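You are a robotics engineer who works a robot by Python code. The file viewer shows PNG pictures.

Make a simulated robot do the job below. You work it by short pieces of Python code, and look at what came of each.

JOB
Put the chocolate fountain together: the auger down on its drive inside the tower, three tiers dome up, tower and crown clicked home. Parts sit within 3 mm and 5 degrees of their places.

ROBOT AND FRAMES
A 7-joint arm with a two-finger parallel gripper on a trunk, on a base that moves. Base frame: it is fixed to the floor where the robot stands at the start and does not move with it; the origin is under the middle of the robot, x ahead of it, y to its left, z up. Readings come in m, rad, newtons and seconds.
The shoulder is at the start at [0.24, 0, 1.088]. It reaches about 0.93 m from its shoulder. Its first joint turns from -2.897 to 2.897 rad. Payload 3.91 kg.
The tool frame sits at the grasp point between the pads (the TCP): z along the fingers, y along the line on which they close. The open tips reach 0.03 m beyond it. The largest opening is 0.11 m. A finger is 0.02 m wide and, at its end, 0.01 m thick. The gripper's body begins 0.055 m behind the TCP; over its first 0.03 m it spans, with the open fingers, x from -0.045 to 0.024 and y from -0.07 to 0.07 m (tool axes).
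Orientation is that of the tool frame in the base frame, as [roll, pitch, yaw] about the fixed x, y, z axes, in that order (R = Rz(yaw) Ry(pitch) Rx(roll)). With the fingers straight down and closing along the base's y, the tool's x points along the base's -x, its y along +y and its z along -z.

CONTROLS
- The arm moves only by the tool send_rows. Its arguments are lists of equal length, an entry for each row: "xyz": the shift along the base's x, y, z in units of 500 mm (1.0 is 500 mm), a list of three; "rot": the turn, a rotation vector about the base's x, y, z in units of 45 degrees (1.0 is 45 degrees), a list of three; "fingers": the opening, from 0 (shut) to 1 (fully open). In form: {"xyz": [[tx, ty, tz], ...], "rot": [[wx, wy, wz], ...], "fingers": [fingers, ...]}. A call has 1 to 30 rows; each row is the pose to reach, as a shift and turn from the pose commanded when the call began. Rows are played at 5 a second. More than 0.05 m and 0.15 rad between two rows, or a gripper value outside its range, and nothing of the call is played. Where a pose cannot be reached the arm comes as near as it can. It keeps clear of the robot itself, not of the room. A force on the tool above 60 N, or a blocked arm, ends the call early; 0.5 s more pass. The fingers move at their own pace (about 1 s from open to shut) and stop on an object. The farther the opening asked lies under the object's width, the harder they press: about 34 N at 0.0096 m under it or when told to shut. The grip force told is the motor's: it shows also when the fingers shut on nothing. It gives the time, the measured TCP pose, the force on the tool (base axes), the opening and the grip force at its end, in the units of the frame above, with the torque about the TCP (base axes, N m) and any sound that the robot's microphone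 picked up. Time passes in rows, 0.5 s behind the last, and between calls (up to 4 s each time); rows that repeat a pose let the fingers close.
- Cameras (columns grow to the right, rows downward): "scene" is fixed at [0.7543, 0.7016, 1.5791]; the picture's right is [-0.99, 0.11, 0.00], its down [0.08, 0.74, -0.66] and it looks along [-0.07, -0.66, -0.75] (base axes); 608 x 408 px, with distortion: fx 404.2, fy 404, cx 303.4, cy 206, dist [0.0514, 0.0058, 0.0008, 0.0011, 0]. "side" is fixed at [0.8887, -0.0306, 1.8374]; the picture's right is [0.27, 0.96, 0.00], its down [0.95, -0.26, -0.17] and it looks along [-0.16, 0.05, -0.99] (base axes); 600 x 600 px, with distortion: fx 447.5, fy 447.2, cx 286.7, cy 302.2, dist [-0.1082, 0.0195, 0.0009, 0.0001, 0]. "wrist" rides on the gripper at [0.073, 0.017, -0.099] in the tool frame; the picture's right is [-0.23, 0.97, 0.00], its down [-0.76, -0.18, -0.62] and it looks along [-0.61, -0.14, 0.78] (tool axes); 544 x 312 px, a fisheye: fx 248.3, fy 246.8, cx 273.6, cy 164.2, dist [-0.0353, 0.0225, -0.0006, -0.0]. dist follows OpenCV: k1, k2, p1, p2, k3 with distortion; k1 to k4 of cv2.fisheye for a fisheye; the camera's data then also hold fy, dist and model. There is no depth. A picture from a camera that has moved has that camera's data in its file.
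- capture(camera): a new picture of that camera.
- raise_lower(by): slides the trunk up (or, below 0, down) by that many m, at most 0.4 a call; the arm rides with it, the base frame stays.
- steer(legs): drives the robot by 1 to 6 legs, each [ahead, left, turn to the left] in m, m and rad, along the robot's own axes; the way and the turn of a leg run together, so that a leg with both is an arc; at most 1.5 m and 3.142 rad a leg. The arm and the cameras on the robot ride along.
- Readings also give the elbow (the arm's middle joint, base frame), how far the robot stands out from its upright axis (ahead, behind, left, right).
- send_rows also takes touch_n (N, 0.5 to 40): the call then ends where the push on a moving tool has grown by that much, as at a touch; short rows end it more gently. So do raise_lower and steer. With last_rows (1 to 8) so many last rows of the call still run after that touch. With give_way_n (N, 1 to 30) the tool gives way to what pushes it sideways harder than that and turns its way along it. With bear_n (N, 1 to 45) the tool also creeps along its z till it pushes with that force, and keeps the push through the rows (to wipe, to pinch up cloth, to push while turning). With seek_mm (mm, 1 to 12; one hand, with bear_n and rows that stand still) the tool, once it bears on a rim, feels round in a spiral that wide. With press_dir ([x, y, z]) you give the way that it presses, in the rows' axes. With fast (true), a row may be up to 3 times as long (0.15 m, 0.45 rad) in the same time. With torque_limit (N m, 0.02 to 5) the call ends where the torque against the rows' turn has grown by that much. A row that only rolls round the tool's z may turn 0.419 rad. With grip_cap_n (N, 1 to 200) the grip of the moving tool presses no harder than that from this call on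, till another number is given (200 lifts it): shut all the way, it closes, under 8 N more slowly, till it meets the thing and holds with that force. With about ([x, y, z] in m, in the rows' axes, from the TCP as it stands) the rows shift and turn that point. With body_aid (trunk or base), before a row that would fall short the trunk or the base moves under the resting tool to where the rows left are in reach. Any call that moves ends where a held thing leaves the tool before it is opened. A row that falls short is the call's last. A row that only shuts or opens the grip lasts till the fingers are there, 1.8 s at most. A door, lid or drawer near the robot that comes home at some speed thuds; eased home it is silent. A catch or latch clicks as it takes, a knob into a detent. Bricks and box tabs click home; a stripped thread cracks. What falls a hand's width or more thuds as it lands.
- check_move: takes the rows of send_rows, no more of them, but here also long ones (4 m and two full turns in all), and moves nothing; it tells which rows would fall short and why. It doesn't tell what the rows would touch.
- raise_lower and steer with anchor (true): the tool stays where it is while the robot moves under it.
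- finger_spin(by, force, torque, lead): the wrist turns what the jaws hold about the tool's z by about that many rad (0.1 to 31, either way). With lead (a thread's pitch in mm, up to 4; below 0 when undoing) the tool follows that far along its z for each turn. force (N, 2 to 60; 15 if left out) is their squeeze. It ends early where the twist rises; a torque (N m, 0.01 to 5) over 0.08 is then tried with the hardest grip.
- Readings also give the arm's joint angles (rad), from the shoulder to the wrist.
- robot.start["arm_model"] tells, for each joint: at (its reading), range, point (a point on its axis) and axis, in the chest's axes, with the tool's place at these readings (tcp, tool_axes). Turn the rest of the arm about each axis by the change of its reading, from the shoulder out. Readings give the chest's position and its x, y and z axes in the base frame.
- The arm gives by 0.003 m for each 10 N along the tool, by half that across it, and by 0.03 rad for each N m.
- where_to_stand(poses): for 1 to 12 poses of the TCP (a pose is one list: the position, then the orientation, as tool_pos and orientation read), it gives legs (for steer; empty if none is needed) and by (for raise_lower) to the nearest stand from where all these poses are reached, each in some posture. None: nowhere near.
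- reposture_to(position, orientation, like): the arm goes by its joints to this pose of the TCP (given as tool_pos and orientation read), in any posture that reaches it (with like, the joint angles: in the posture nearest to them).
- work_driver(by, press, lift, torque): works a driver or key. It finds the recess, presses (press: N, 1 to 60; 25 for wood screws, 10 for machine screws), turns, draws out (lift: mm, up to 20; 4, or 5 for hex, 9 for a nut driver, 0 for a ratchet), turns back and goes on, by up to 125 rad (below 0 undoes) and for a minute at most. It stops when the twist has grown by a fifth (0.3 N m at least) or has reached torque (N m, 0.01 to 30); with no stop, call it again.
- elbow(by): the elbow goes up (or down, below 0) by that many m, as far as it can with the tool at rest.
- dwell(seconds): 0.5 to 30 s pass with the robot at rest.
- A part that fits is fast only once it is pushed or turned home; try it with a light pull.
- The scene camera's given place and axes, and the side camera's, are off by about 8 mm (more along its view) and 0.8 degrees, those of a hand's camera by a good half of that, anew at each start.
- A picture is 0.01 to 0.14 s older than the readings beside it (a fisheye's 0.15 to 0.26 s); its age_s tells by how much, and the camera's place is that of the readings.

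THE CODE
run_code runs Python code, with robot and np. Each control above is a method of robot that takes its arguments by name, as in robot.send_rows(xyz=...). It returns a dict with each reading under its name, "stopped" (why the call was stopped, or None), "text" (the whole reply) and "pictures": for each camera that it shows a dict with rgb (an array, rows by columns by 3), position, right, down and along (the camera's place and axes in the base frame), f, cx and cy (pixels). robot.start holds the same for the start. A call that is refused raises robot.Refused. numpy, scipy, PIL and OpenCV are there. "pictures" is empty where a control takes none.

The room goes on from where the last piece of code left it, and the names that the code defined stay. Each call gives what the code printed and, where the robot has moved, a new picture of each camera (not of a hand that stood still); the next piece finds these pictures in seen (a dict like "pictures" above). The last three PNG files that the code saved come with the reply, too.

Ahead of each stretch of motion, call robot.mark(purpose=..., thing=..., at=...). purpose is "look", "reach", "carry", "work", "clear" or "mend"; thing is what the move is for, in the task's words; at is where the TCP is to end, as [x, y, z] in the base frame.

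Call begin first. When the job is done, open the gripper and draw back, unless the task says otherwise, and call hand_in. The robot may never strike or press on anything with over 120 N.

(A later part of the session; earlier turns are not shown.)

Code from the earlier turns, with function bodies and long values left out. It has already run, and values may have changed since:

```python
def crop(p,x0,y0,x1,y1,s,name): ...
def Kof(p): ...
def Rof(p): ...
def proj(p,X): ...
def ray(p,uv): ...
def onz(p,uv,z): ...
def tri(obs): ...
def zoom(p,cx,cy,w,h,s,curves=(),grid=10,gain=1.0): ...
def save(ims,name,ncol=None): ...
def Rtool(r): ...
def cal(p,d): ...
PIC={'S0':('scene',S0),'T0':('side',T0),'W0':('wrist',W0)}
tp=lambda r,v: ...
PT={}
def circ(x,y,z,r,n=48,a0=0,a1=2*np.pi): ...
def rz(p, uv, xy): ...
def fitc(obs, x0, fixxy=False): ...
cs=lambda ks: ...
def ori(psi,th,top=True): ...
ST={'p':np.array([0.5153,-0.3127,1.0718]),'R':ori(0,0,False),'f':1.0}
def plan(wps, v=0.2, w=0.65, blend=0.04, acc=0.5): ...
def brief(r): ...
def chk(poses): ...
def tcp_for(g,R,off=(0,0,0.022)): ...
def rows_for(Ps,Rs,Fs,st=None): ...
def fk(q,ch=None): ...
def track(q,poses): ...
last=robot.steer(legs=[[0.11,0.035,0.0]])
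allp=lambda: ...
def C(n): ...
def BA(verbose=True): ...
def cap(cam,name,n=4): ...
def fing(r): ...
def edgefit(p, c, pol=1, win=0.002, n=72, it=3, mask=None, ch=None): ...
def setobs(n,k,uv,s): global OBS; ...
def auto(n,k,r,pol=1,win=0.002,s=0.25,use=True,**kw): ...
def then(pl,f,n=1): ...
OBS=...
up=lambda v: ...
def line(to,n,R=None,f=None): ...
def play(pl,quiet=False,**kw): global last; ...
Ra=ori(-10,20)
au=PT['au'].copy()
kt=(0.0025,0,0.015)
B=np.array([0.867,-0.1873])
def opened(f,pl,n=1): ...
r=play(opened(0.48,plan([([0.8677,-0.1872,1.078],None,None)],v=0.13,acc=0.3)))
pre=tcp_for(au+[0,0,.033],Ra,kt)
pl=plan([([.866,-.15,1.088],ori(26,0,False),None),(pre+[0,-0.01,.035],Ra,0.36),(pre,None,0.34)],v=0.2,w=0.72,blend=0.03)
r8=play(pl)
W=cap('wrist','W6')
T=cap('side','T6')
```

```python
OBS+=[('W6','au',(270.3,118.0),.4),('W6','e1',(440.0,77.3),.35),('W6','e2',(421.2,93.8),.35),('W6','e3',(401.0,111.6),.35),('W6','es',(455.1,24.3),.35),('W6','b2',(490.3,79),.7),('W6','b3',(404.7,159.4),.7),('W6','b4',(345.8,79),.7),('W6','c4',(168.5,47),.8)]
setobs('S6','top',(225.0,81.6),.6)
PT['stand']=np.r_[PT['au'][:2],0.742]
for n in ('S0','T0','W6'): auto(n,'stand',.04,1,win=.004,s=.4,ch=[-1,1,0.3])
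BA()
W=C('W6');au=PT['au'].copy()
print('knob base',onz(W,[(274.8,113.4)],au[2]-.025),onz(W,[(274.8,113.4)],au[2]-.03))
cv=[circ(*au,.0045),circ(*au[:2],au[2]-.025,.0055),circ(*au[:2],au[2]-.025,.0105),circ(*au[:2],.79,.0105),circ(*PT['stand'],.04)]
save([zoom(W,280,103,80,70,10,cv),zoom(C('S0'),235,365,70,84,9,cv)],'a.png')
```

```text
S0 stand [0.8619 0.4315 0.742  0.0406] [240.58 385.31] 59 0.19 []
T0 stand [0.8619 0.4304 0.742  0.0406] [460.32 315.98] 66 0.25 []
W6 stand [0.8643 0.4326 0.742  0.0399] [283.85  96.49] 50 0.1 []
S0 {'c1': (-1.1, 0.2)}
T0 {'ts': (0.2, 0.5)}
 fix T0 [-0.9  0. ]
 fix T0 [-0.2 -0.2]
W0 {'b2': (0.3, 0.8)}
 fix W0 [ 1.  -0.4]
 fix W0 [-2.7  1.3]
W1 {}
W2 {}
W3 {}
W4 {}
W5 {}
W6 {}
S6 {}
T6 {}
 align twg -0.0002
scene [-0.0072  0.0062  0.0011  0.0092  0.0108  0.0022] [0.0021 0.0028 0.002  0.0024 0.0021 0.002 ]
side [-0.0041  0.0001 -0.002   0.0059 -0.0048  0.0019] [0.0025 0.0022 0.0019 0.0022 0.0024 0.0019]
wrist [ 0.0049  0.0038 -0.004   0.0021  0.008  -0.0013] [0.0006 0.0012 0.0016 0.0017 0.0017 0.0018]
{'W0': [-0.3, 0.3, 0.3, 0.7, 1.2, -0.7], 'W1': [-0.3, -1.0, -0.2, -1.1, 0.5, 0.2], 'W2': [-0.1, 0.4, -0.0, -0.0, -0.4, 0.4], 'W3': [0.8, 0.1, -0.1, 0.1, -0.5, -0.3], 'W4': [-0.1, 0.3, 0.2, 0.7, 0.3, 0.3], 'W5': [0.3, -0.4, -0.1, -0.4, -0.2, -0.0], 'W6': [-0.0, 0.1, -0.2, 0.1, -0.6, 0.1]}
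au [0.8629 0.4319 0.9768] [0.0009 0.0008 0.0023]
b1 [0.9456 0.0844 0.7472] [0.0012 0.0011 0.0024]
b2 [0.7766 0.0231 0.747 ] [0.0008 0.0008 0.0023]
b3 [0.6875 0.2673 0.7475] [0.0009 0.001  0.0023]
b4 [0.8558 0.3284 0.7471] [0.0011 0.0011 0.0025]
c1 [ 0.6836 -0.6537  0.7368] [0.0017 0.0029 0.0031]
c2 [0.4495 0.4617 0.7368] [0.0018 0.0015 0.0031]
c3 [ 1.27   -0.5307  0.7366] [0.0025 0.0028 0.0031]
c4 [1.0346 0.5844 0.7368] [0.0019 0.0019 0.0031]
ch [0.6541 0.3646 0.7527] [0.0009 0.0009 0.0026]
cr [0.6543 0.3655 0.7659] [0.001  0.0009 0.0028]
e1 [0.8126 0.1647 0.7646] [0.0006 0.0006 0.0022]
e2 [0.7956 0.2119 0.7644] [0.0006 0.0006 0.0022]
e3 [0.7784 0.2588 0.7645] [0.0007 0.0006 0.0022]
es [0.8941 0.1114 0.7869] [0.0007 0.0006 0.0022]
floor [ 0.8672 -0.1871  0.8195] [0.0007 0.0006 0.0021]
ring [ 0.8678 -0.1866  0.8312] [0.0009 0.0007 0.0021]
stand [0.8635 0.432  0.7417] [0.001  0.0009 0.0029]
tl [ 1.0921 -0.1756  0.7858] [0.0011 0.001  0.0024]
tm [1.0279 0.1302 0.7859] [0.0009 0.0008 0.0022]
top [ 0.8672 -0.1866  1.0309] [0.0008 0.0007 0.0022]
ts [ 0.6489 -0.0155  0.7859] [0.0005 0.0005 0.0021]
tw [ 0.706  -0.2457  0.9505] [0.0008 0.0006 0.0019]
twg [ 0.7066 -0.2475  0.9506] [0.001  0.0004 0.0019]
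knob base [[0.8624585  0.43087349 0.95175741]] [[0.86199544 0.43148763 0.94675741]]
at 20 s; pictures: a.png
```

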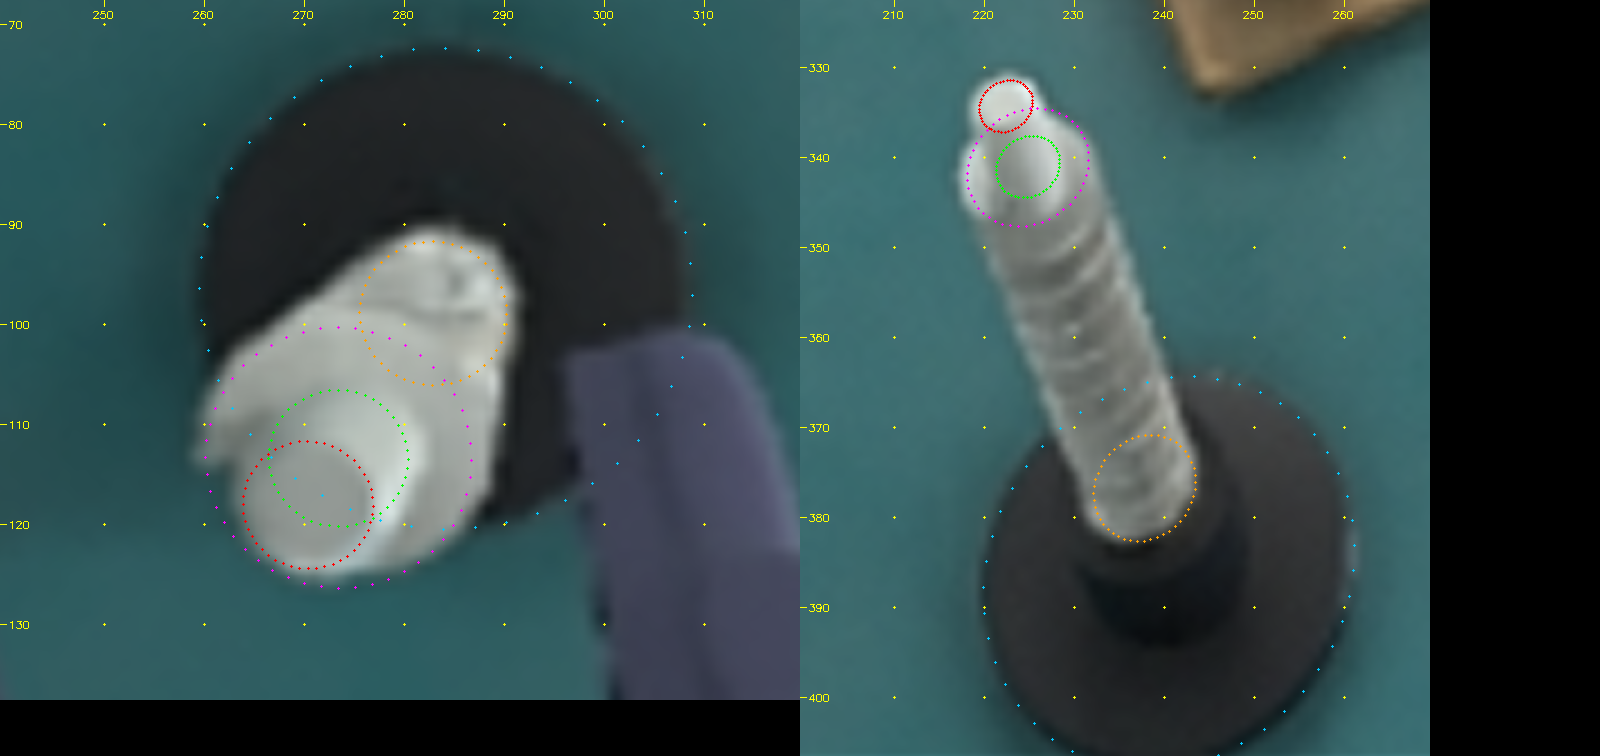

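```python
g=tcp_for(au,Ra,kt)+[-0.0002,-0.0005,0]
r9=play(then(plan([(g,None,0.25)],v=0.07,acc=0.4),0.0,1))
W=cap('wrist','W7');T=cap('side','T7')
cv=[circ(*au,.0045),circ(*au[:2],au[2]-.03,.0055),circ(*au[:2],au[2]-.03,.0113),circ(*au[:2],.79,.0113),circ(*PT['stand'],.04)]
save([zoom(W,275,115,80,80,10,cv),zoom(T,500,300,90,70,10,[circ(*au,.006),fing(r9)],gain=1.3)],'a.png')
```

```text
stopped: None
time: 22.3
tool_pos: [0.8531, 0.4328, 0.9902]
orientation: [3.138, -0.345, -0.173]
contact_force: [0.5, 0.2, 0.0]
torque: [-0.01, -0.01, 0.02]
finger_gap: 0.0102
grasp_force: 34.1
joint angles: [-1.433, 1.655, 1.421, 1.349, 1.435, 1.4, 0.246]
elbow: [0.4348, 0.3823, 1.1231]
joints allow a turn about the tool's z of: [2.618, -3.316]
trunk travel left (down, up): [-0.603, 0.079]
robot x, y, heading: [0.1098, 0.0357, 0.001]
stands out: [0.796, 0.34, 0.464, 0.34]
chest position: [0.2504, 0.0344, 1.0881]
chest axes: [[1.0, -0.0017, 0.0], [0.0017, 1.0, 0.0], [0.0, 0.0, 1.0]]
cmd [0.8553 0.4327 0.99  ] err mm [-2.2  0.1  0.2] rot err [-0.0026  0.0046  0.0003]
at 22 s; pictures: scene, wrist, side, a.png
```

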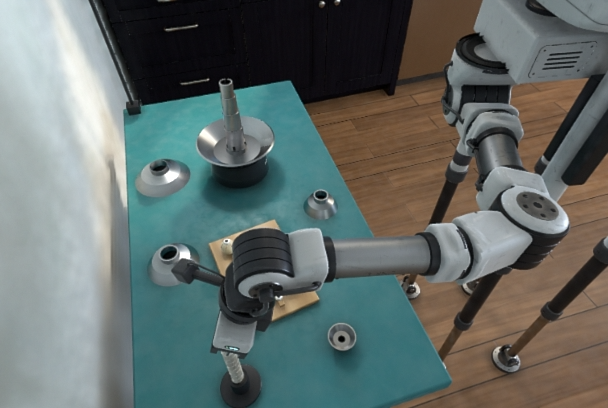

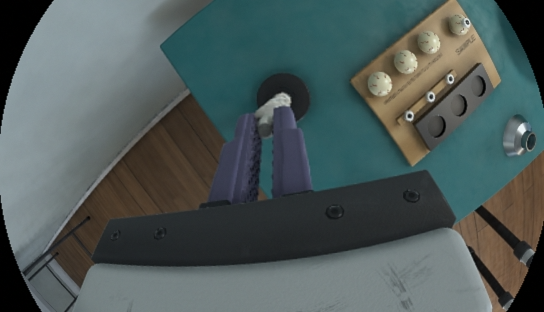

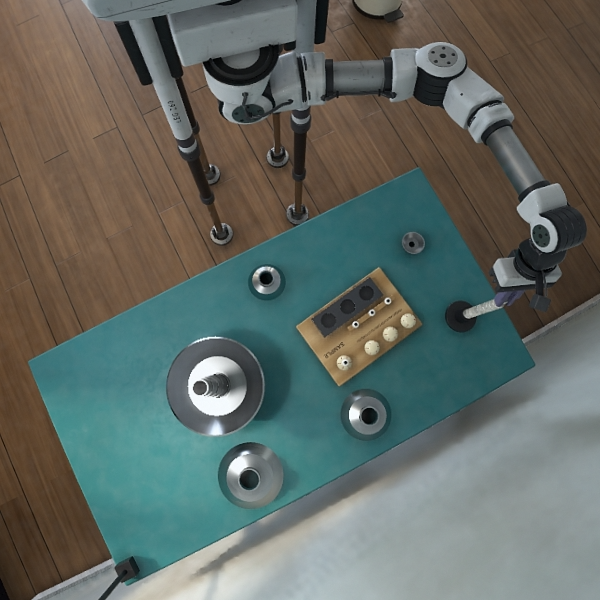

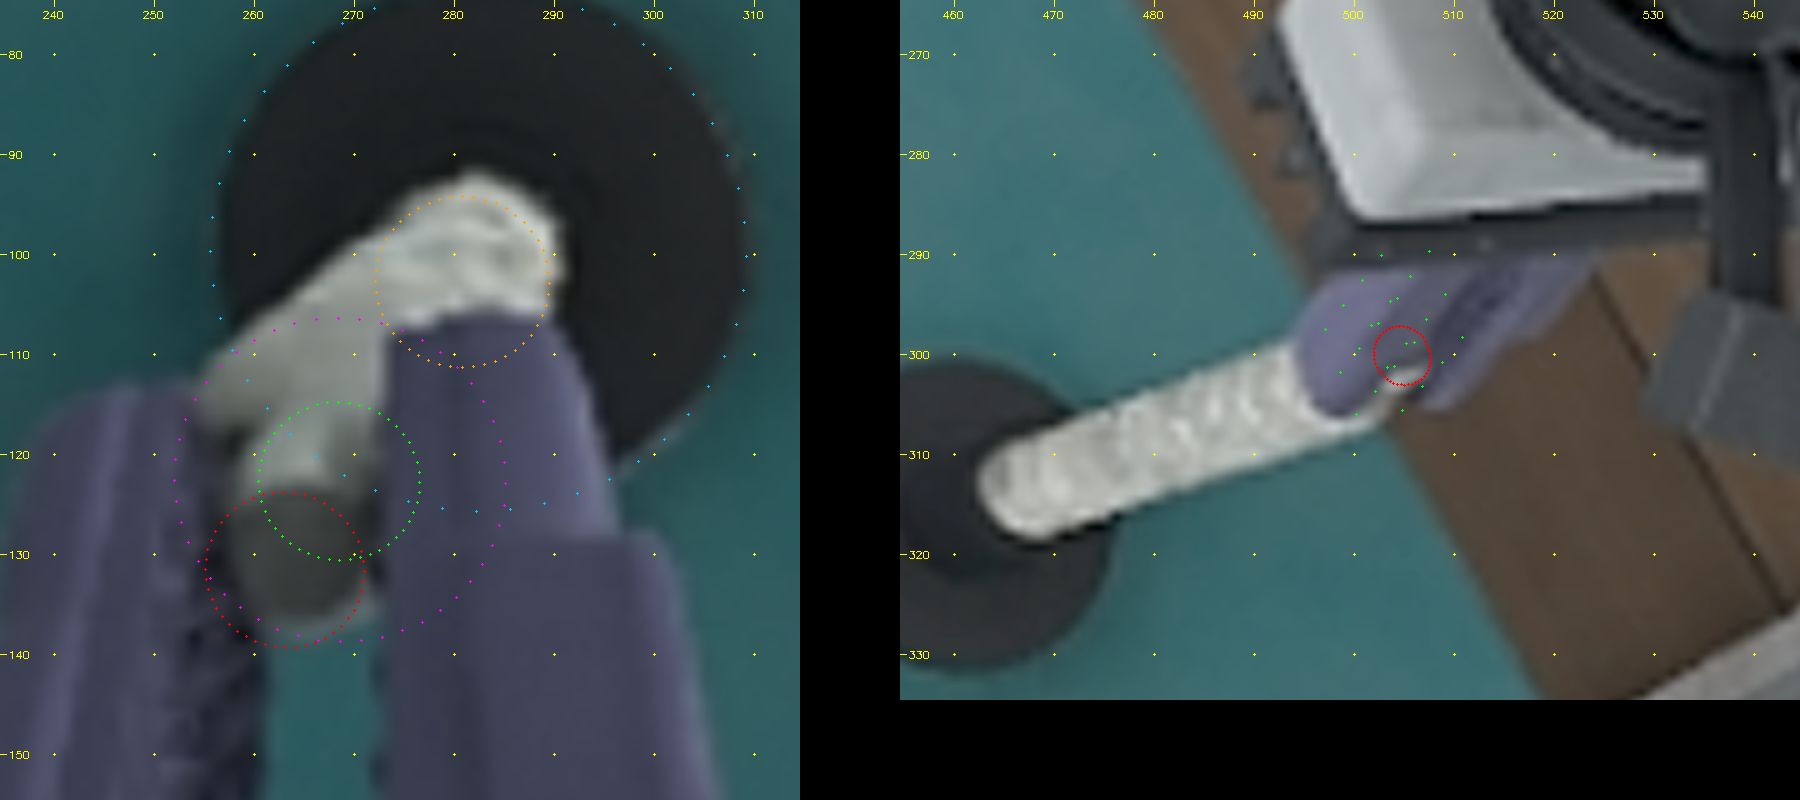

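```python
robot.mark(purpose="carry",thing="auger",at=[0.857,-0.1853,1.068])
pl=plan([([.8540,.4327,1.0],None,None),([.8540,.4327,1.115],None,None),([.8565,-.03,1.318],None,None),([.857,-.1853,1.318],None,None),([.857,-.1853,1.293],None,None)],v=0.19,blend=0.045,acc=0.8)
print(len(pl[0]));c=robot.check_move(**rows_for(*pl));print(c['text'])
if 'every row' in c['text']: r10=play(pl)
```

```text
26
every row is in reach
stopped: None
time: 27.9
tool_pos: [0.8565, -0.1849, 1.2945]
orientation: [-3.142, -0.347, -0.173]
contact_force: [-0.5, 0.3, -0.1]
torque: [0.02, 0.01, 0.01]
finger_gap: 0.0102
grasp_force: 34.0
joint angles: [-0.319, 2.138, 1.154, 1.241, 1.401, 1.885, -0.876]
elbow: [0.6435, 0.0938, 1.2952]
joints allow a turn about the tool's z of: [3.84, -2.094]
trunk travel left (down, up): [-0.603, 0.079]
robot x, y, heading: [0.1098, 0.0357, 0.001]
stands out: [0.799, 0.34, 0.34, 0.34]
chest position: [0.2504, 0.0344, 1.0882]
chest axes: [[1.0, -0.0017, 0.0], [0.0017, 1.0, 0.0], [0.0, 0.0, 1.0]]
cmd [ 0.857  -0.1853  1.293 ] err mm [-0.5  0.4  1.5] rot err [-0.      0.0021  0.0014]
at 28 s; pictures: scene, wrist, side
```

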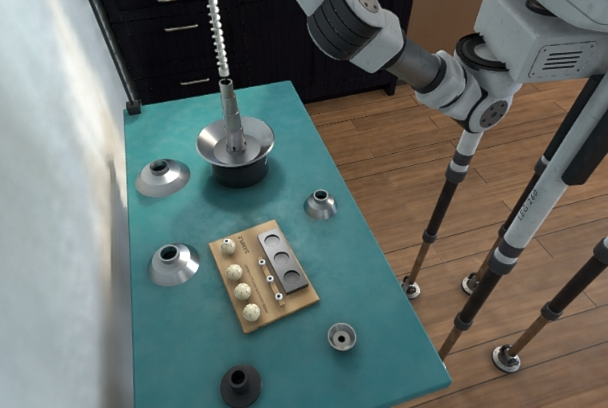

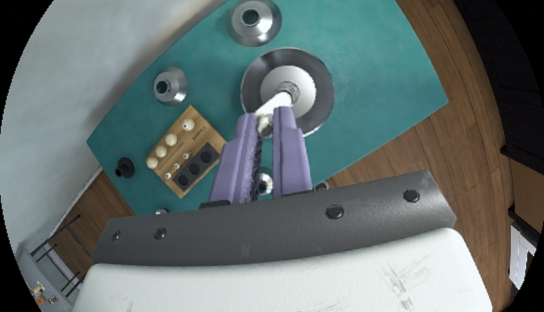

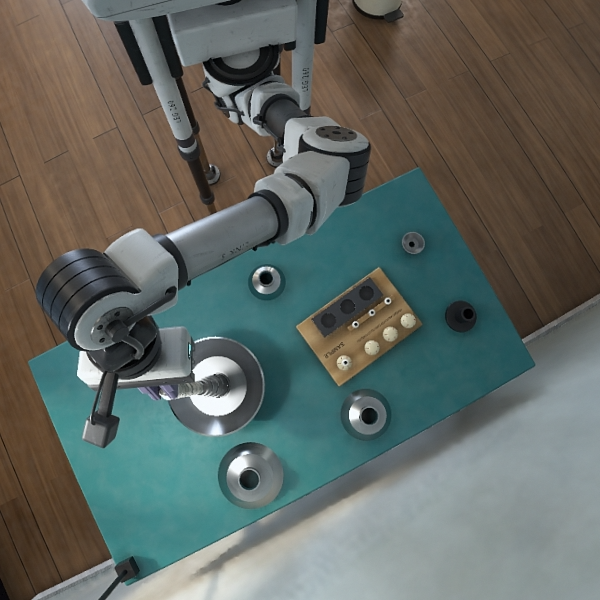

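```python
W=cap('wrist','W8');S=cap('scene','S8');T=cap('side','T8')
top=PT['top'].copy()
cv=[circ(*top,.0126),circ(*top[:2],1.046,.0113),np.array([[*top[:2],z] for z in np.arange(1.03,1.29,.01)])]
save([zoom(S,222,48,50,96,11,gain=1.2),zoom(S,222,48,50,96,11,cv,gain=1.2)],'a.png')
save([zoom(W,282,100,50,44,14),zoom(W,282,100,50,44,14,cv),zoom(T,195,388,50,44,14),zoom(T,195,388,50,44,14,cv)],'b.png',2)
```

```text
at 28 s; pictures: a.png, b.png
```

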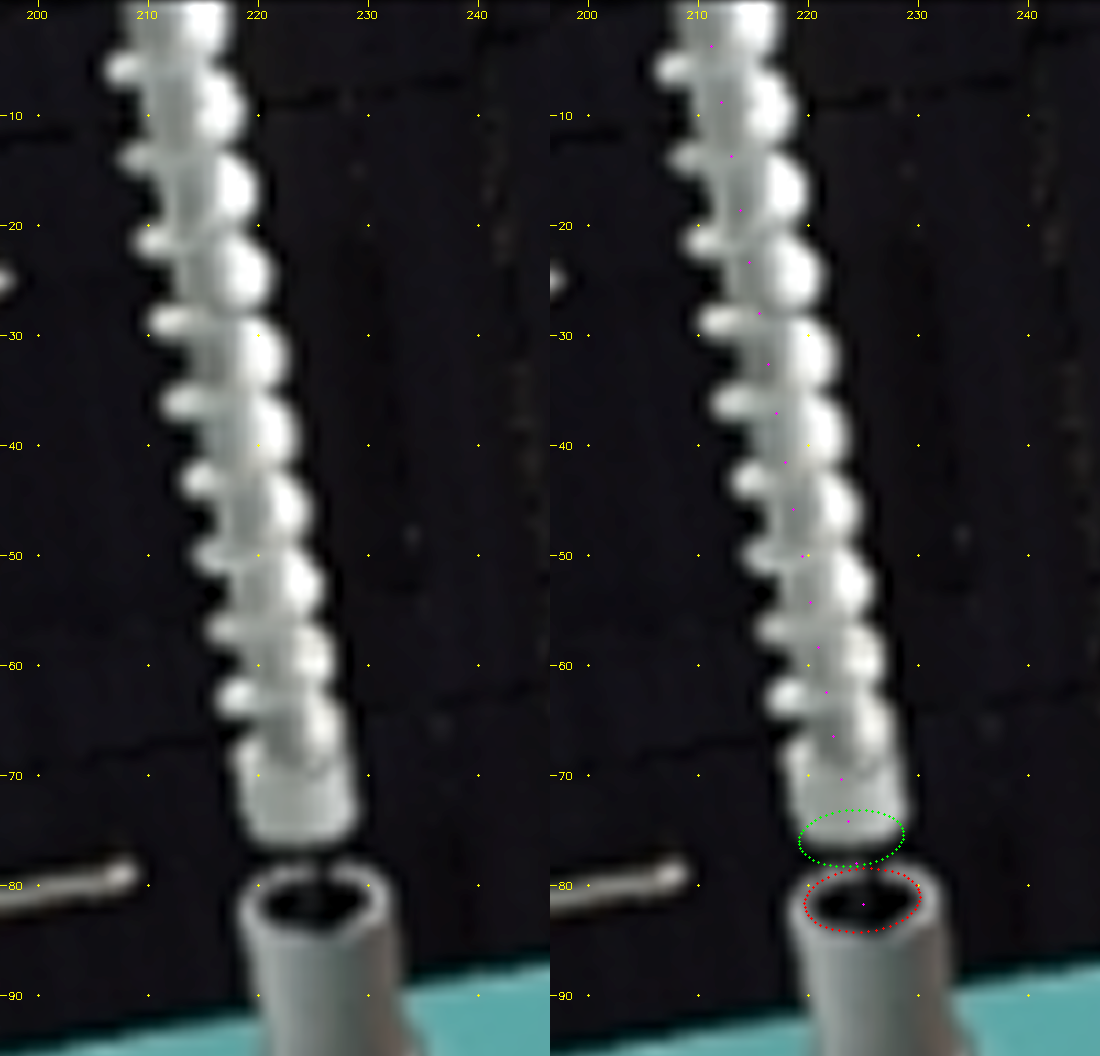

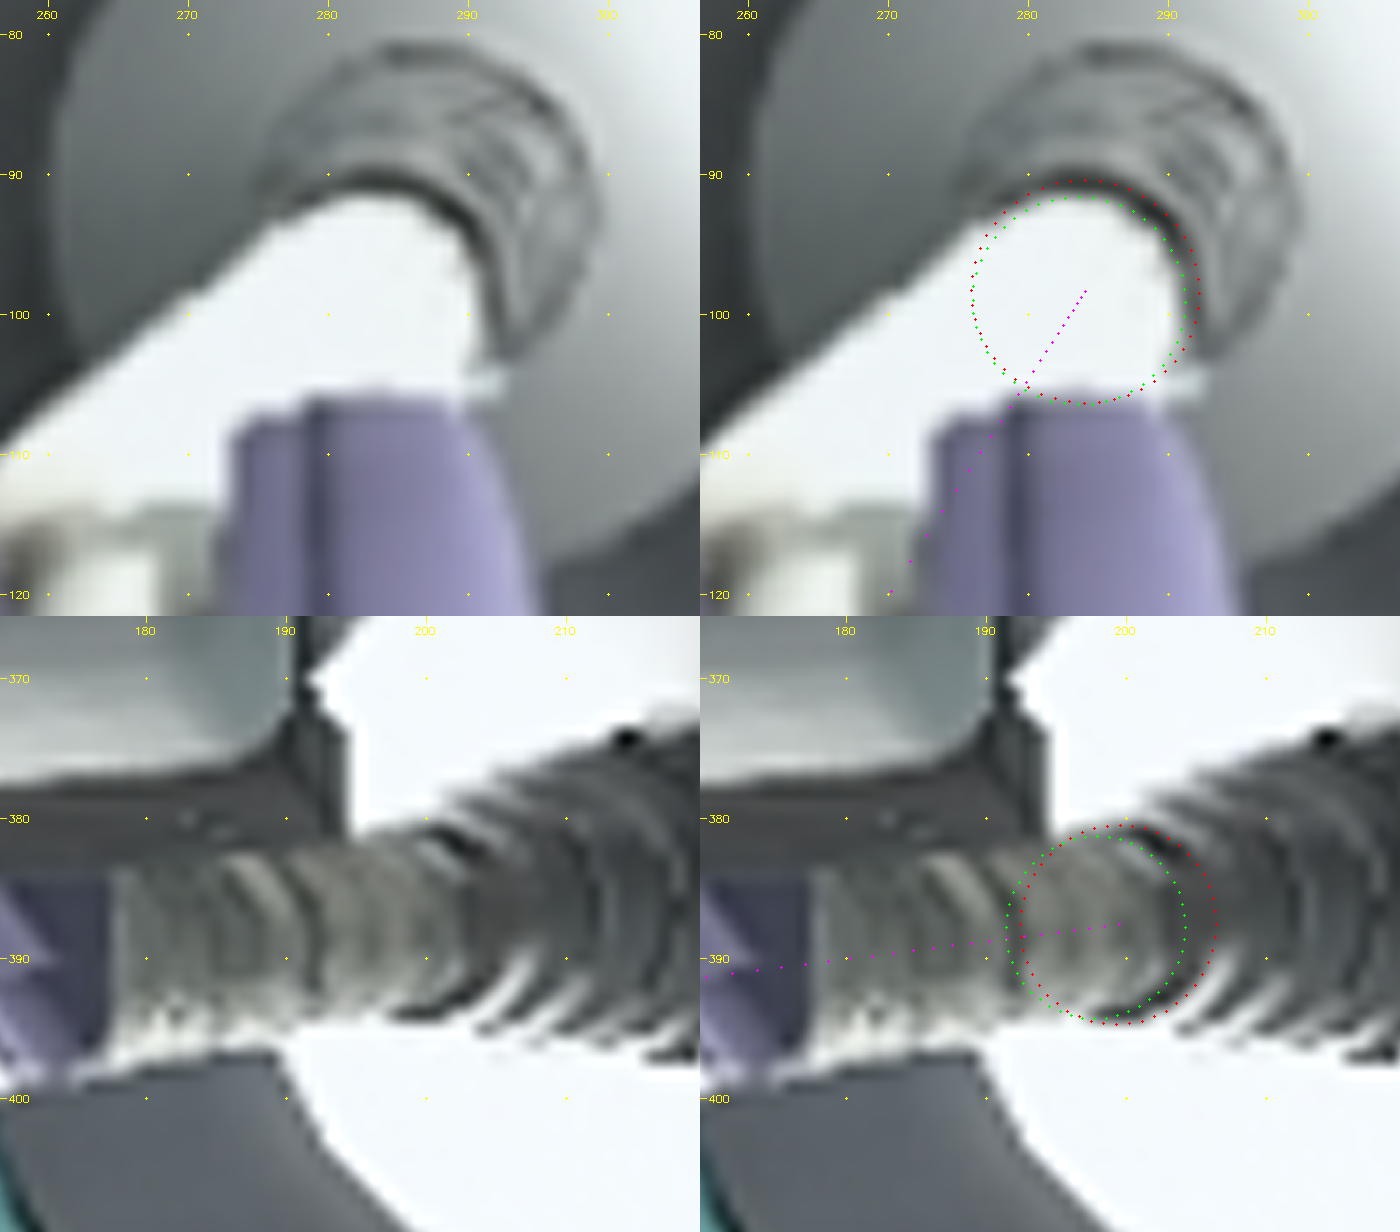

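```python
r=play(line([.8574,-.1853,1.262],7),touch_n=3)
if not r['stopped']:
    r=play(plan([([.8580,-.1856,1.085],None,None)],v=0.08,acc=0.6))
    if not r['stopped'] and np.linalg.norm(r['contact_force'])<4:
        r=play(line([.8580,-.1856,1.060],9),touch_n=3)
r11=r
```

```text
stopped: None
time: 29.7
tool_pos: [0.8574, -0.1859, 1.2627]
orientation: [-3.142, -0.347, -0.173]
contact_force: [-0.8, 0.6, -0.2]
torque: [-0.06, -0.01, 0.03]
finger_gap: 0.0102
grasp_force: 33.8
joint angles: [-0.356, 2.093, 1.162, 1.342, 1.407, 1.841, -0.925]
elbow: [0.6475, 0.1083, 1.2805]
joints allow a turn about the tool's z of: [3.84, -2.094]
trunk travel left (down, up): [-0.603, 0.079]
robot x, y, heading: [0.1098, 0.0357, 0.001]
stands out: [0.799, 0.34, 0.34, 0.34]
chest position: [0.2505, 0.0344, 1.0882]
chest axes: [[1.0, -0.0017, -0.0001], [0.0017, 1.0, -0.0001], [0.0001, 0.0001, 1.0]]
cmd [ 0.8574 -0.1853  1.262 ] err mm [ 0.  -0.6  0.7] rot err [-0.      0.0021  0.0014]
stopped: None
time: 33.1
tool_pos: [0.8574, -0.186, 1.0869]
orientation: [-3.142, -0.347, -0.173]
contact_force: [-1.5, 0.0, 0.4]
torque: [-0.03, 0.0, -0.02]
finger_gap: 0.0102
grasp_force: 34.4
joint angles: [-0.473, 1.857, 1.316, 1.731, 1.56, 1.618, -1.117]
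elbow: [0.6746, 0.1623, 1.1983]
joints allow a turn about the tool's z of: [4.014, -1.92]
trunk travel left (down, up): [-0.603, 0.079]
robot x, y, heading: [0.1098, 0.0357, 0.001]
stands out: [0.799, 0.34, 0.34, 0.34]
chest position: [0.2504, 0.0344, 1.088]
chest axes: [[1.0, -0.0017, 0.0], [0.0017, 1.0, 0.0], [0.0, 0.0, 1.0]]
cmd [ 0.858  -0.1856  1.085 ] err mm [-0.6 -0.4  1.9] rot err [-0.      0.0021  0.0014]
stopped: stopped in row 9: the force on the tool changed by as much as was asked; the commanded pose now lies on the row's line, as far along as the tool got
time: 35.8
tool_pos: [0.8575, -0.185, 1.0636]
orientation: [3.14, -0.347, -0.173]
contact_force: [0.2, -0.1, -0.2]
torque: [0.03, -0.04, -0.02]
finger_gap: 0.0102
grasp_force: 34.1
joint angles: [-0.48, 1.829, 1.349, 1.761, 1.59, 1.588, -1.134]
elbow: [0.6741, 0.1633, 1.1889]
joints allow a turn about the tool's z of: [4.014, -1.92]
trunk travel left (down, up): [-0.603, 0.079]
robot x, y, heading: [0.1098, 0.0357, 0.001]
stands out: [0.8, 0.34, 0.34, 0.34]
chest position: [0.2504, 0.0344, 1.088]
chest axes: [[1.0, -0.0017, 0.0], [0.0017, 1.0, 0.0], [0.0, 0.0, 1.0]]
stopped in row 9: the force on the tool changed by as much as was asked; the commanded pose now lies on the row's line, as far along as the tool got
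cmd [ 0.858  -0.1856  1.0636] err mm [-0.5  0.6  0. ] rot err [-0.0011  0.0023  0.001 ]
at 36 s; pictures: scene, wrist, side
```

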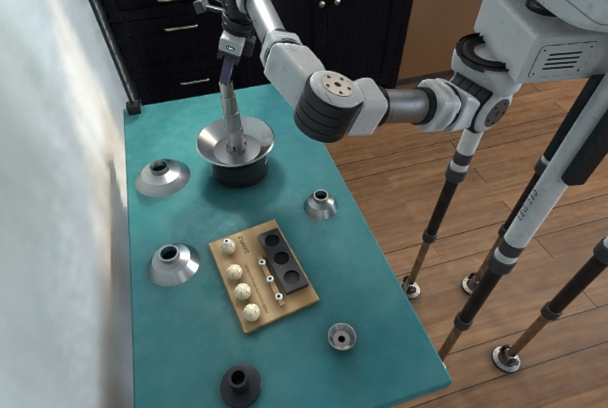

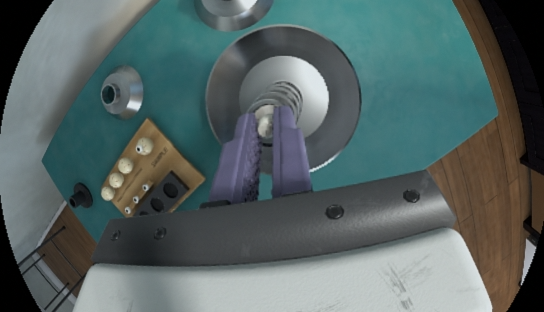

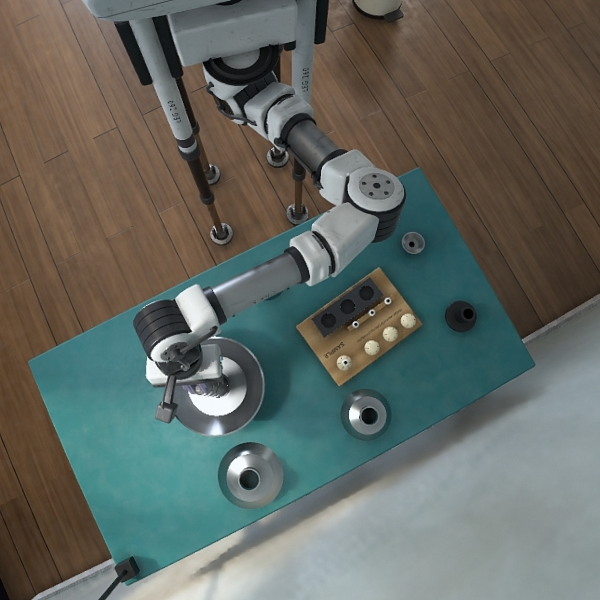

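```python
W=cap('wrist','W9');S=cap('scene','S9');T=cap('side','T9')
save([zoom(C('W8'),270,118,60,56,10),zoom(W,270,118,60,56,10,[circ(*top,.0126)]),zoom(S,226,74,40,40,14,[circ(*top,.0155),fing(r11)],gain=1.5)],'a.png')
pin=tri([(C('W2'),(299.4,178.0)),(C('T0'),(216.5,385.5)),(C('W1'),(350.1,168.8))]);print(pin)
print(rz(C('S8'),(223.6,74.0),top))
```

```text
(array([ 0.86765338, -0.18659972,  0.82803329]), [array([ 0.2, -0.1]), array([-0.1,  0. ]), array([-0. ,  0.1])])
(0.0001, 1.0505)
at 36 s; pictures: a.png
```

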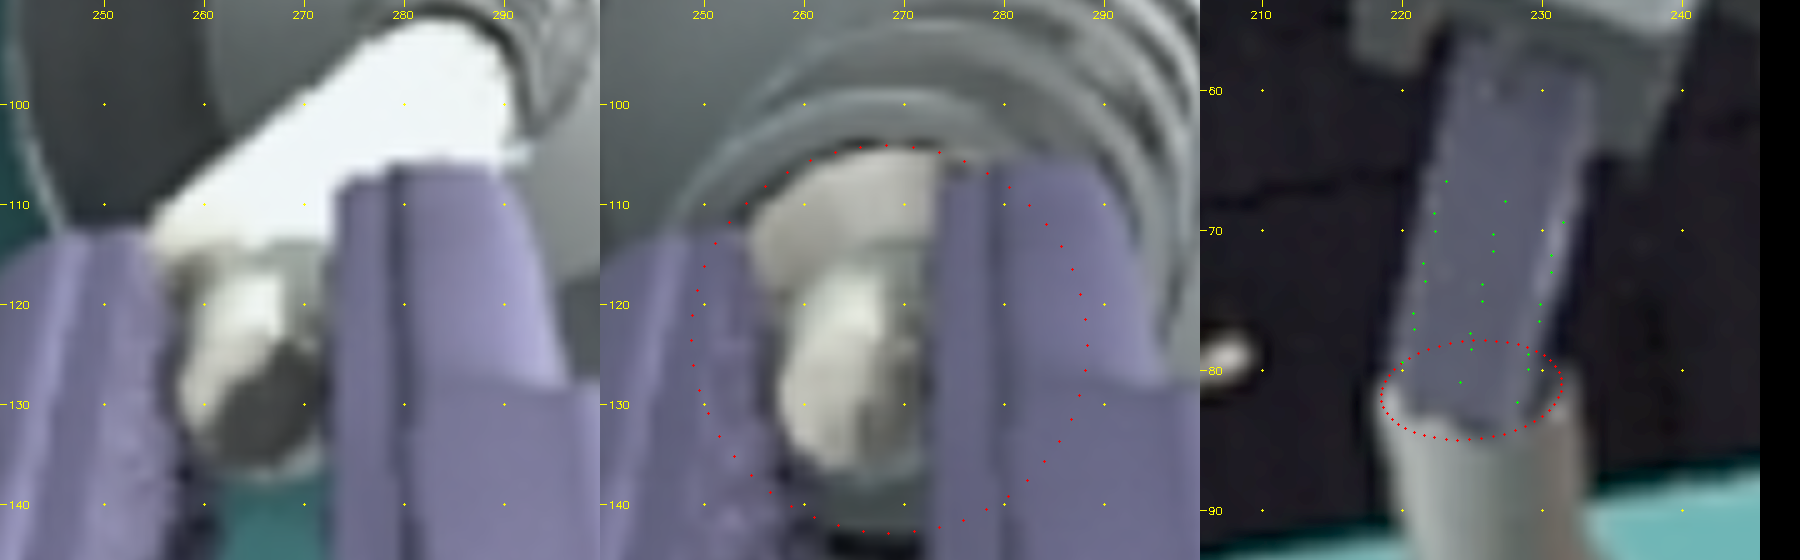

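```python
B=top[:2].copy()
ct=(-0.0019,0,0.0201);Rl=ori(-65,55);Rl2=ori(-45,55);tl=PT['tl'].copy()
seq=[([.858,-.1855,1.10],Ra),(tcp_for([1.06,-.165,1.09],Rl,ct),Rl),(tcp_for(tl+[0,0,.03],Rl,ct),Rl),(tcp_for(tl,Rl,ct),Rl),(tcp_for([*tl[:2],1.115],Rl,ct),Rl),(tcp_for([*B,1.115],Rl2,ct),Rl2),(tcp_for([*B,.905],Rl2,ct),Rl2)]
chk(seq);_=track(last['joint angles'],seq)
# rough hand hull for clearance checks
def box(x,y,z,n=5): return np.array([[a,b,c] for a in np.linspace(*x,n) for b in np.linspace(*y,2*n) for c in np.linspace(*z,n)])
HULL=np.r_[box((-.024,.024),(-.07,.07),(-.125,-.055)),box((-.05,-.02),(-.02,.02),(-.12,-.055)),box((.06,.098),(.005,.04),(-.132,-.092)),box((.02,.09),(0,.03),(-.15,-.125)),box((-.04,.04),(-.04,.04),(-.16,-.125)),box((-.055,.055),(-.055,.055),(-.255,-.16))]
def clearance(pl,solids):
    out=[]
    for p,R,f in zip(*pl):
        g=f*.055;X=p+np.r_[HULL,box((-.01,.01),(g,g+.015),(-.055,.03)),box((-.01,.01),(-g-.015,-g),(-.055,.03))]@R.T;d=9
        for x,y,zt,r in solids:
            a=np.hypot(X[:,0]-x,X[:,1]-y)-r;b=X[:,2]-zt
            d=min(d,np.where((a<0)&(b<0),np.maximum(a,b),np.hypot(np.maximum(a,0),np.maximum(b,0))).min())
        out.append(d)
    return (np.array(out)*1e3).round().astype(int)
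SOL=[(*B,1.051,.006),(*B,1.031,.016),(*B,.992,.025),(*B,.852,.109)]
sv=dict(ST);ST.update(p=np.array([.858,-.1855,1.10]),f=.33)
pre=tcp_for(tl+[0,0,.03],Rl,ct)
wpL=[([.90,-.182,1.112],ori(-20,26),.4),(tcp_for([1.075,-.17,1.075],Rl,ct),ori(-60,48),.62),(pre+[0,0,.1],Rl,.68),(pre,None,None)]
pl=plan(wpL,v=.19,w=.7,blend=.05);ST.update(sv);print(len(pl[0]),clearance(pl,SOL))
```

```text
every row is in reach
[ 0.858 -0.186  1.1  ] [-0.46  1.87  1.3   1.7   1.54  1.63 -1.1 ] elbow [0.67 0.16 1.2 ] wrist [ 0.79 -0.17  1.29] d 0.527 
[ 1.054 -0.151  1.103] [-0.44  1.5   1.05  1.12  1.41  1.16  0.53] elbow [0.69 0.16 1.08] wrist [0.98 0.   1.22] d 0.647 
[ 1.086 -0.162  0.829] [-0.34  1.14  1.13  0.88  1.45  0.92  0.94] elbow [0.68 0.12 0.95] wrist [ 1.01 -0.01  0.95] d 0.681 
[ 1.086 -0.162  0.799] [-0.32  1.11  1.12  0.83  1.44  0.9   1.01] elbow [0.67 0.11 0.94] wrist [ 1.01 -0.01  0.92] d 0.688 
[ 1.086 -0.162  1.128] [-0.31  1.59  1.02  0.85  1.37  1.2   0.65] elbow [0.7  0.11 1.11] wrist [ 1.01 -0.01  1.25] d 0.685 
[ 0.856 -0.176  1.128] [-0.77  1.59  1.14  2.07  1.85  1.11 -0.59] elbow [0.63 0.26 1.11] wrist [ 0.74 -0.06  1.25] d 0.428 
[ 0.856 -0.176  0.918] [-0.86  1.26  1.55  2.16  2.32  0.92 -0.61] elbow [0.6  0.27 0.98] wrist [ 0.74 -0.06  1.04] d 0.402 
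17 [ 23  27  42  61  77  86  94 108 115 113 108 109  86  60  35  30  29]
at 36 s; pictures: scene, wrist, side
```

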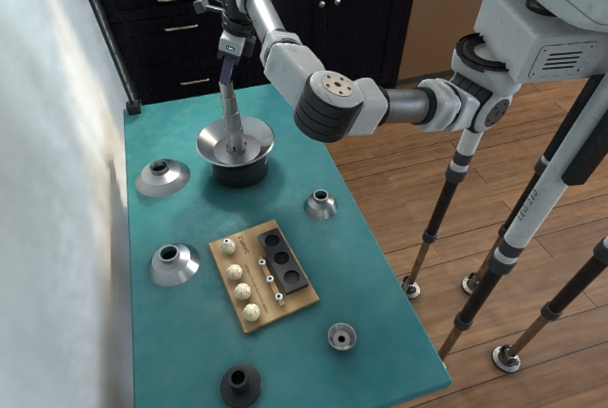

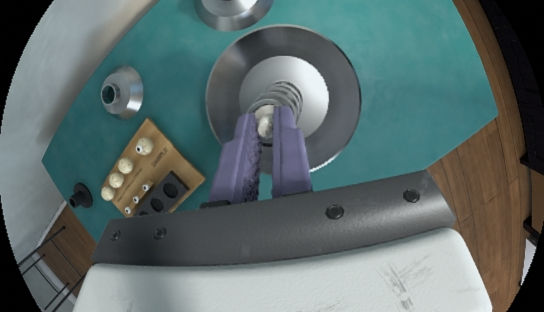

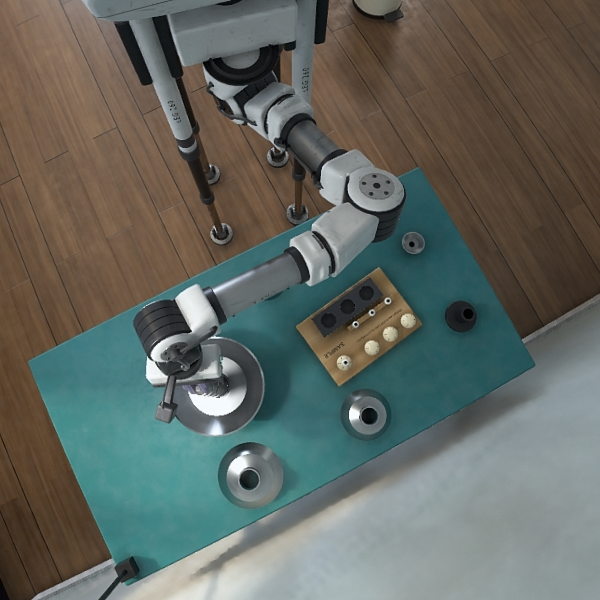

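```python
robot.mark(purpose="clear",thing="auger",at=[.858,-.1855,1.10])
ST['f']=0.33
r=play(opened(0.33,plan([([.858,-.1855,1.10],None,None)],v=0.11,acc=0.3)));r12=r
cap('wrist','W10',1);cap('scene','S10',1)
if not r['stopped']:
    robot.mark(purpose="reach",thing="large tier",at=tcp_for(tl,Rl,ct).tolist())
    r13=play(plan(wpL,v=.19,w=.7,blend=.05,acc=.7))
```

```text
stopped: None
time: 37.6
tool_pos: [0.8579, -0.1853, 1.1]
orientation: [3.14, -0.347, -0.173]
contact_force: [0.5, -0.3, 1.3]
torque: [0.01, 0.01, 0.02]
finger_gap: 0.0363
grasp_force: 0.1
joint angles: [-0.468, 1.876, 1.302, 1.709, 1.539, 1.63, -1.105]
elbow: [0.6703, 0.156, 1.2054]
joints allow a turn about the tool's z of: [4.014, -1.92]
trunk travel left (down, up): [-0.603, 0.079]
robot x, y, heading: [0.1098, 0.0357, 0.001]
stands out: [0.8, 0.34, 0.34, 0.34]
chest position: [0.2504, 0.0344, 1.088]
chest axes: [[1.0, -0.0017, 0.0], [0.0017, 1.0, 0.0], [0.0, 0.0, 1.0]]
cmd [ 0.858  -0.1855  1.1   ] err mm [-0.1  0.2  0. ] rot err [-0.0011  0.0023  0.001 ]
stopped: None
time: 41.7
tool_pos: [1.084, -0.1619, 0.8272]
orientation: [-3.138, -0.962, -1.137]
contact_force: [-0.2, -1.1, 0.4]
torque: [-0.02, 0.01, 0.0]
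finger_gap: 0.0742
grasp_force: 0.1
joint angles: [-0.356, 1.148, 1.162, 0.901, 1.428, 0.902, 0.937]
elbow: [0.6756, 0.1192, 0.9549]
joints allow a turn about the tool's z of: [1.92, -4.014]
trunk travel left (down, up): [-0.603, 0.079]
robot x, y, heading: [0.1098, 0.0357, 0.001]
stands out: [1.03, 0.34, 0.34, 0.34]
chest position: [0.2504, 0.0344, 1.088]
chest axes: [[1.0, -0.0017, 0.0], [0.0017, 1.0, 0.0], [0.0, 0.0, 1.0]]
cmd [ 1.0856 -0.1616  0.8289] err mm [-1.6 -0.3 -1.7] rot err [-0.001  -0.0027  0.0004]
at 42 s; pictures: scene, wrist, side
```

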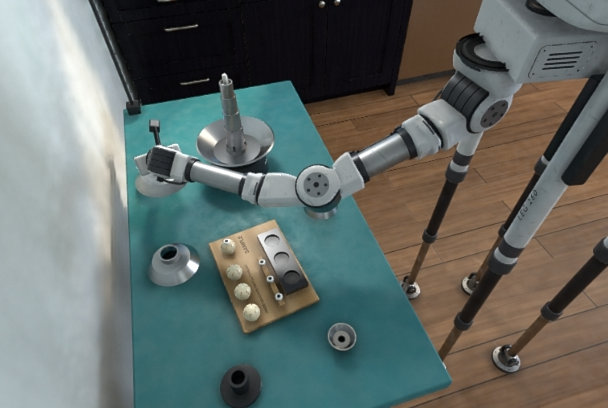

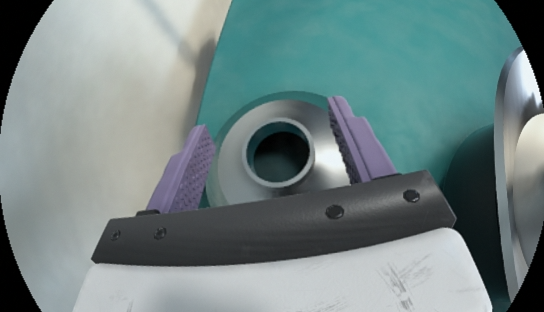

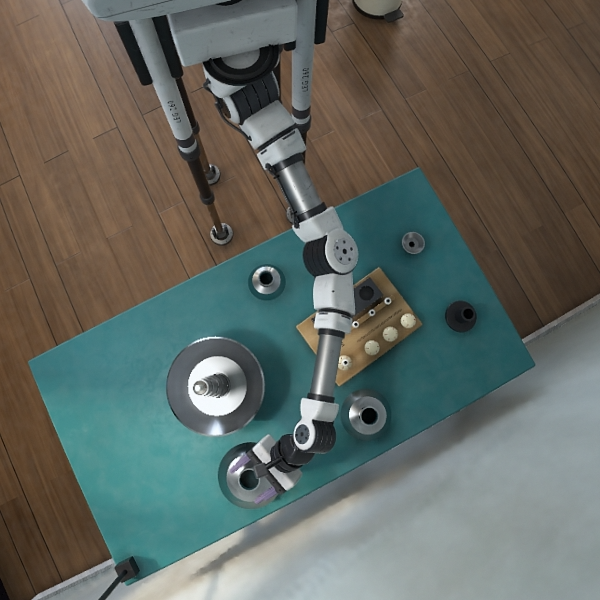

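```python
W=cap('wrist','W11');S=cap('scene','S11');T=cap('side','T11')
c=auto('W11','tl',.0223,win=.003)
print(edgefit(W,[*c[:3],.0252],0,.0012))
cv=[circ(*c),circ(*c[:2],c[2]-.0145,.0253),circ(*c[:2],c[2]-.0145,c[3]),fing(r13)]
kn=[circ(*B,1.050,.0045),circ(*top,.0126)]
save([zoom(W,275,140,170,110,7,cv)],'a.png')
save([zoom(C('W10'),272,114,56,56,10,kn),zoom(S,225,80,30,30,18,kn),zoom(T,200,387,30,30,18,kn)],'b.png')
```

```text
W11 tl [ 1.0911 -0.1749  0.7858  0.0224] [276.8  150.34] 72 0.02 []
(array([ 1.09093598, -0.17488589,  0.78581144,  0.02569412]), array([276.98884954, 150.40465716]), 67, 4.4026469964038715e-05)
at 42 s; pictures: a.png, b.png
```

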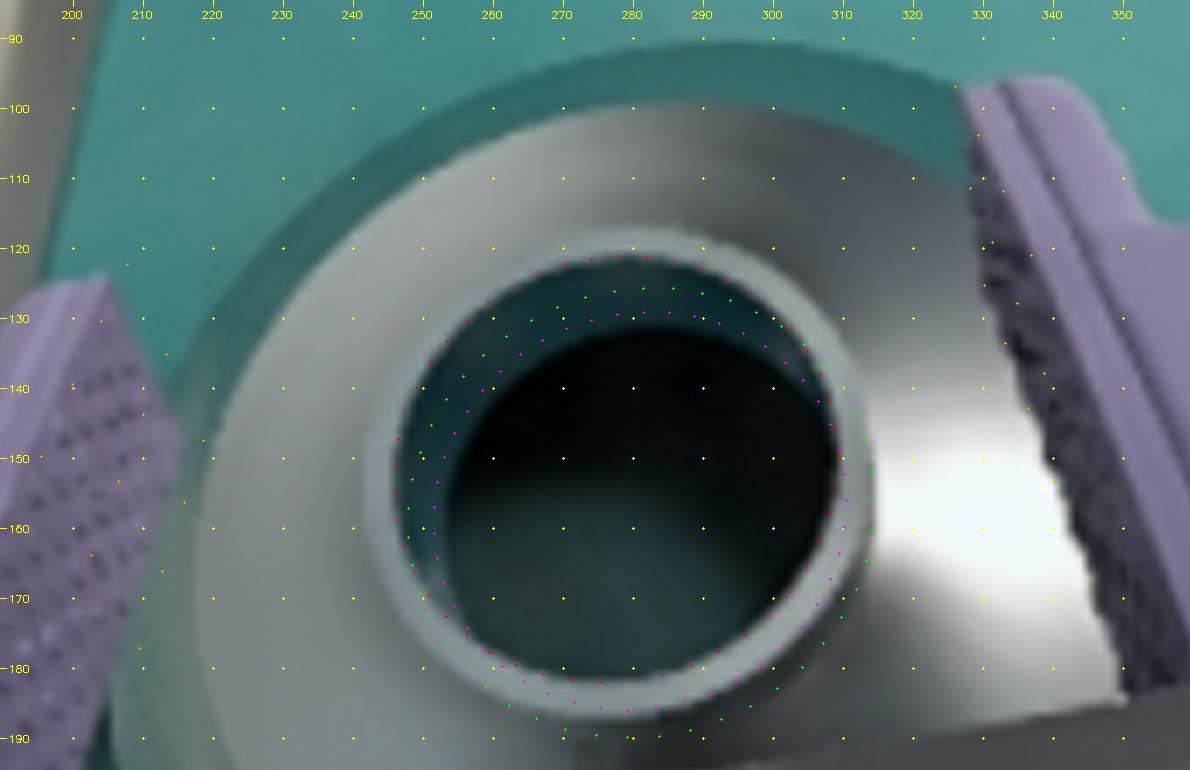

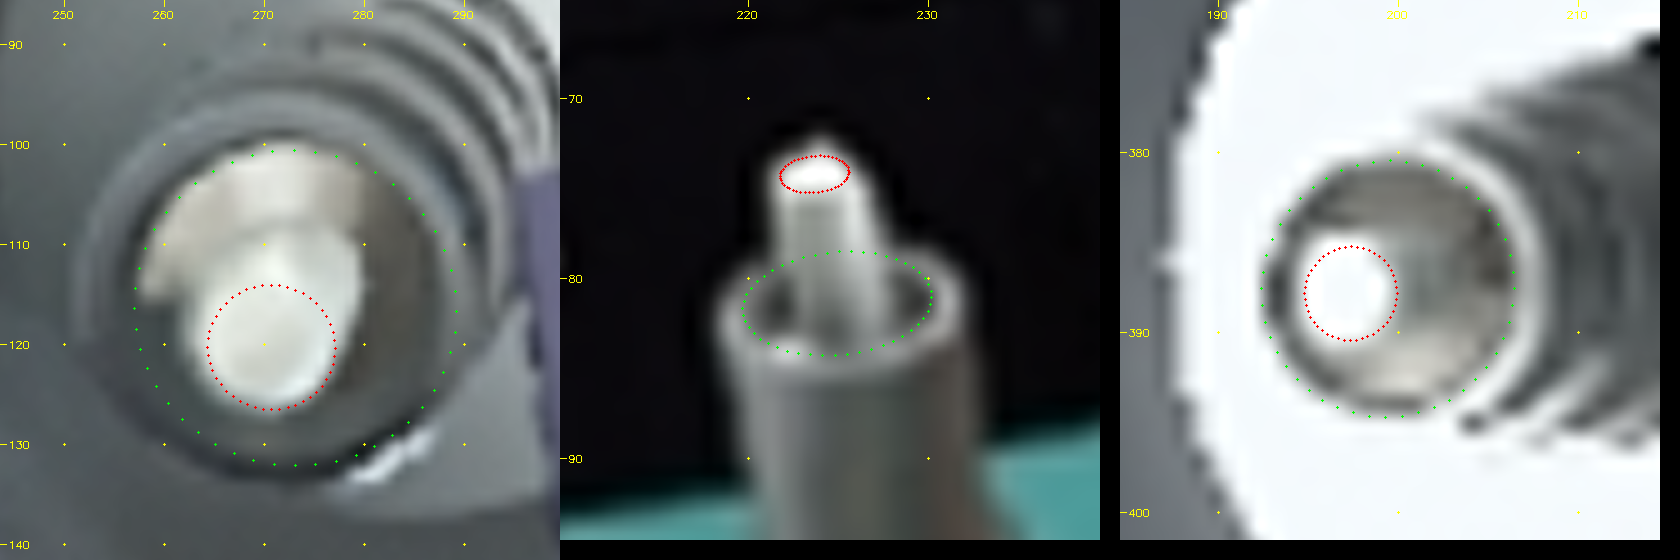

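```python
BA(False);print({k:PT[k].round(4).tolist() for k in('tl','tm','ts','top','cr','ch','floor')})
tl=PT['tl'].copy()
g=tcp_for(tl,Rl,ct)+[.001,.0002,.0012]
r=play(line(g,6,f=0.6),touch_n=4)
if not r['stopped']:
    r14=play(([ST['p']],[ST['R']],[0.0]))
    W=cap('wrist','W12')
    c=edgefit(W,[*tl,.0224],1,.003)[0];print(c,'in tool',Rtool(r14).T@(c[:3]-r14['tool_pos']))
    save([zoom(W,270,135,170,110,7,[circ(*c),fing(r14)])],'a.png')
```

```text
scene [-0.0079  0.0068  0.0016  0.0092  0.01    0.0018] [0.0019 0.0027 0.0018 0.0024 0.0018 0.0018]
side [-0.0044  0.0005 -0.0013  0.0056 -0.005   0.0012] [0.0024 0.0021 0.0014 0.0021 0.0023 0.0015]
wrist [ 0.0048  0.0031 -0.0034  0.002   0.0082 -0.0019] [0.0006 0.0008 0.0011 0.0017 0.0016 0.0015]
{'tl': [1.0919, -0.1758, 0.7849], 'tm': [1.028, 0.1299, 0.785], 'ts': [0.6488, -0.0155, 0.785], 'top': [0.8671, -0.1868, 1.03], 'cr': [0.6546, 0.3657, 0.7651], 'ch': [0.6544, 0.3647, 0.7519], 'floor': [0.867, -0.1872, 0.8186]}
stopped: None
time: 43.5
tool_pos: [1.0852, -0.1614, 0.7988]
orientation: [-3.138, -0.962, -1.137]
contact_force: [0.4, -0.2, 0.1]
torque: [0.01, -0.01, 0.03]
finger_gap: 0.0663
grasp_force: 0.0
joint angles: [-0.33, 1.117, 1.154, 0.838, 1.41, 0.885, 1.009]
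elbow: [0.6746, 0.108, 0.9437]
joints allow a turn about the tool's z of: [1.92, -4.014]
trunk travel left (down, up): [-0.603, 0.079]
robot x, y, heading: [0.1098, 0.0357, 0.001]
stands out: [1.027, 0.34, 0.34, 0.34]
chest position: [0.2504, 0.0344, 1.088]
chest axes: [[1.0, -0.0017, 0.0], [0.0017, 1.0, 0.0], [0.0, 0.0, 1.0]]
cmd [ 1.0864 -0.1617  0.7992] err mm [-1.2  0.3 -0.4] rot err [-0.001  -0.0027  0.0004]
stopped: None
time: 44.6
tool_pos: [1.0852, -0.1615, 0.7987]
orientation: [-3.14, -0.962, -1.136]
contact_force: [0.1, -0.9, 0.9]
mean force: [-0.02, 0.48, 0.1]
torque: [-0.01, 0.0, 0.0]
finger_gap: 0.0501
grasp_force: 33.6
joint angles: [-0.33, 1.117, 1.152, 0.838, 1.41, 0.885, 1.009]
elbow: [0.6746, 0.108, 0.9437]
joints allow a turn about the tool's z of: [1.92, -4.014]
trunk travel left (down, up): [-0.603, 0.079]
robot x, y, heading: [0.1098, 0.0357, 0.001]
stands out: [1.019, 0.34, 0.34, 0.34]
chest position: [0.2504, 0.0344, 1.088]
chest axes: [[1.0, -0.0017, 0.0], [0.0017, 1.0, 0.0], [0.0, 0.0, 1.0]]
cmd [ 1.0864 -0.1617  0.7992] err mm [-1.2  0.2 -0.5] rot err [-0.0015 -0.0017 -0.0002]
[ 1.09131744 -0.17611836  0.78490243  0.02259755] in tool [-0.00226291  0.00064264  0.02087962]
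at 45 s; pictures: scene, wrist, side, a.png
```

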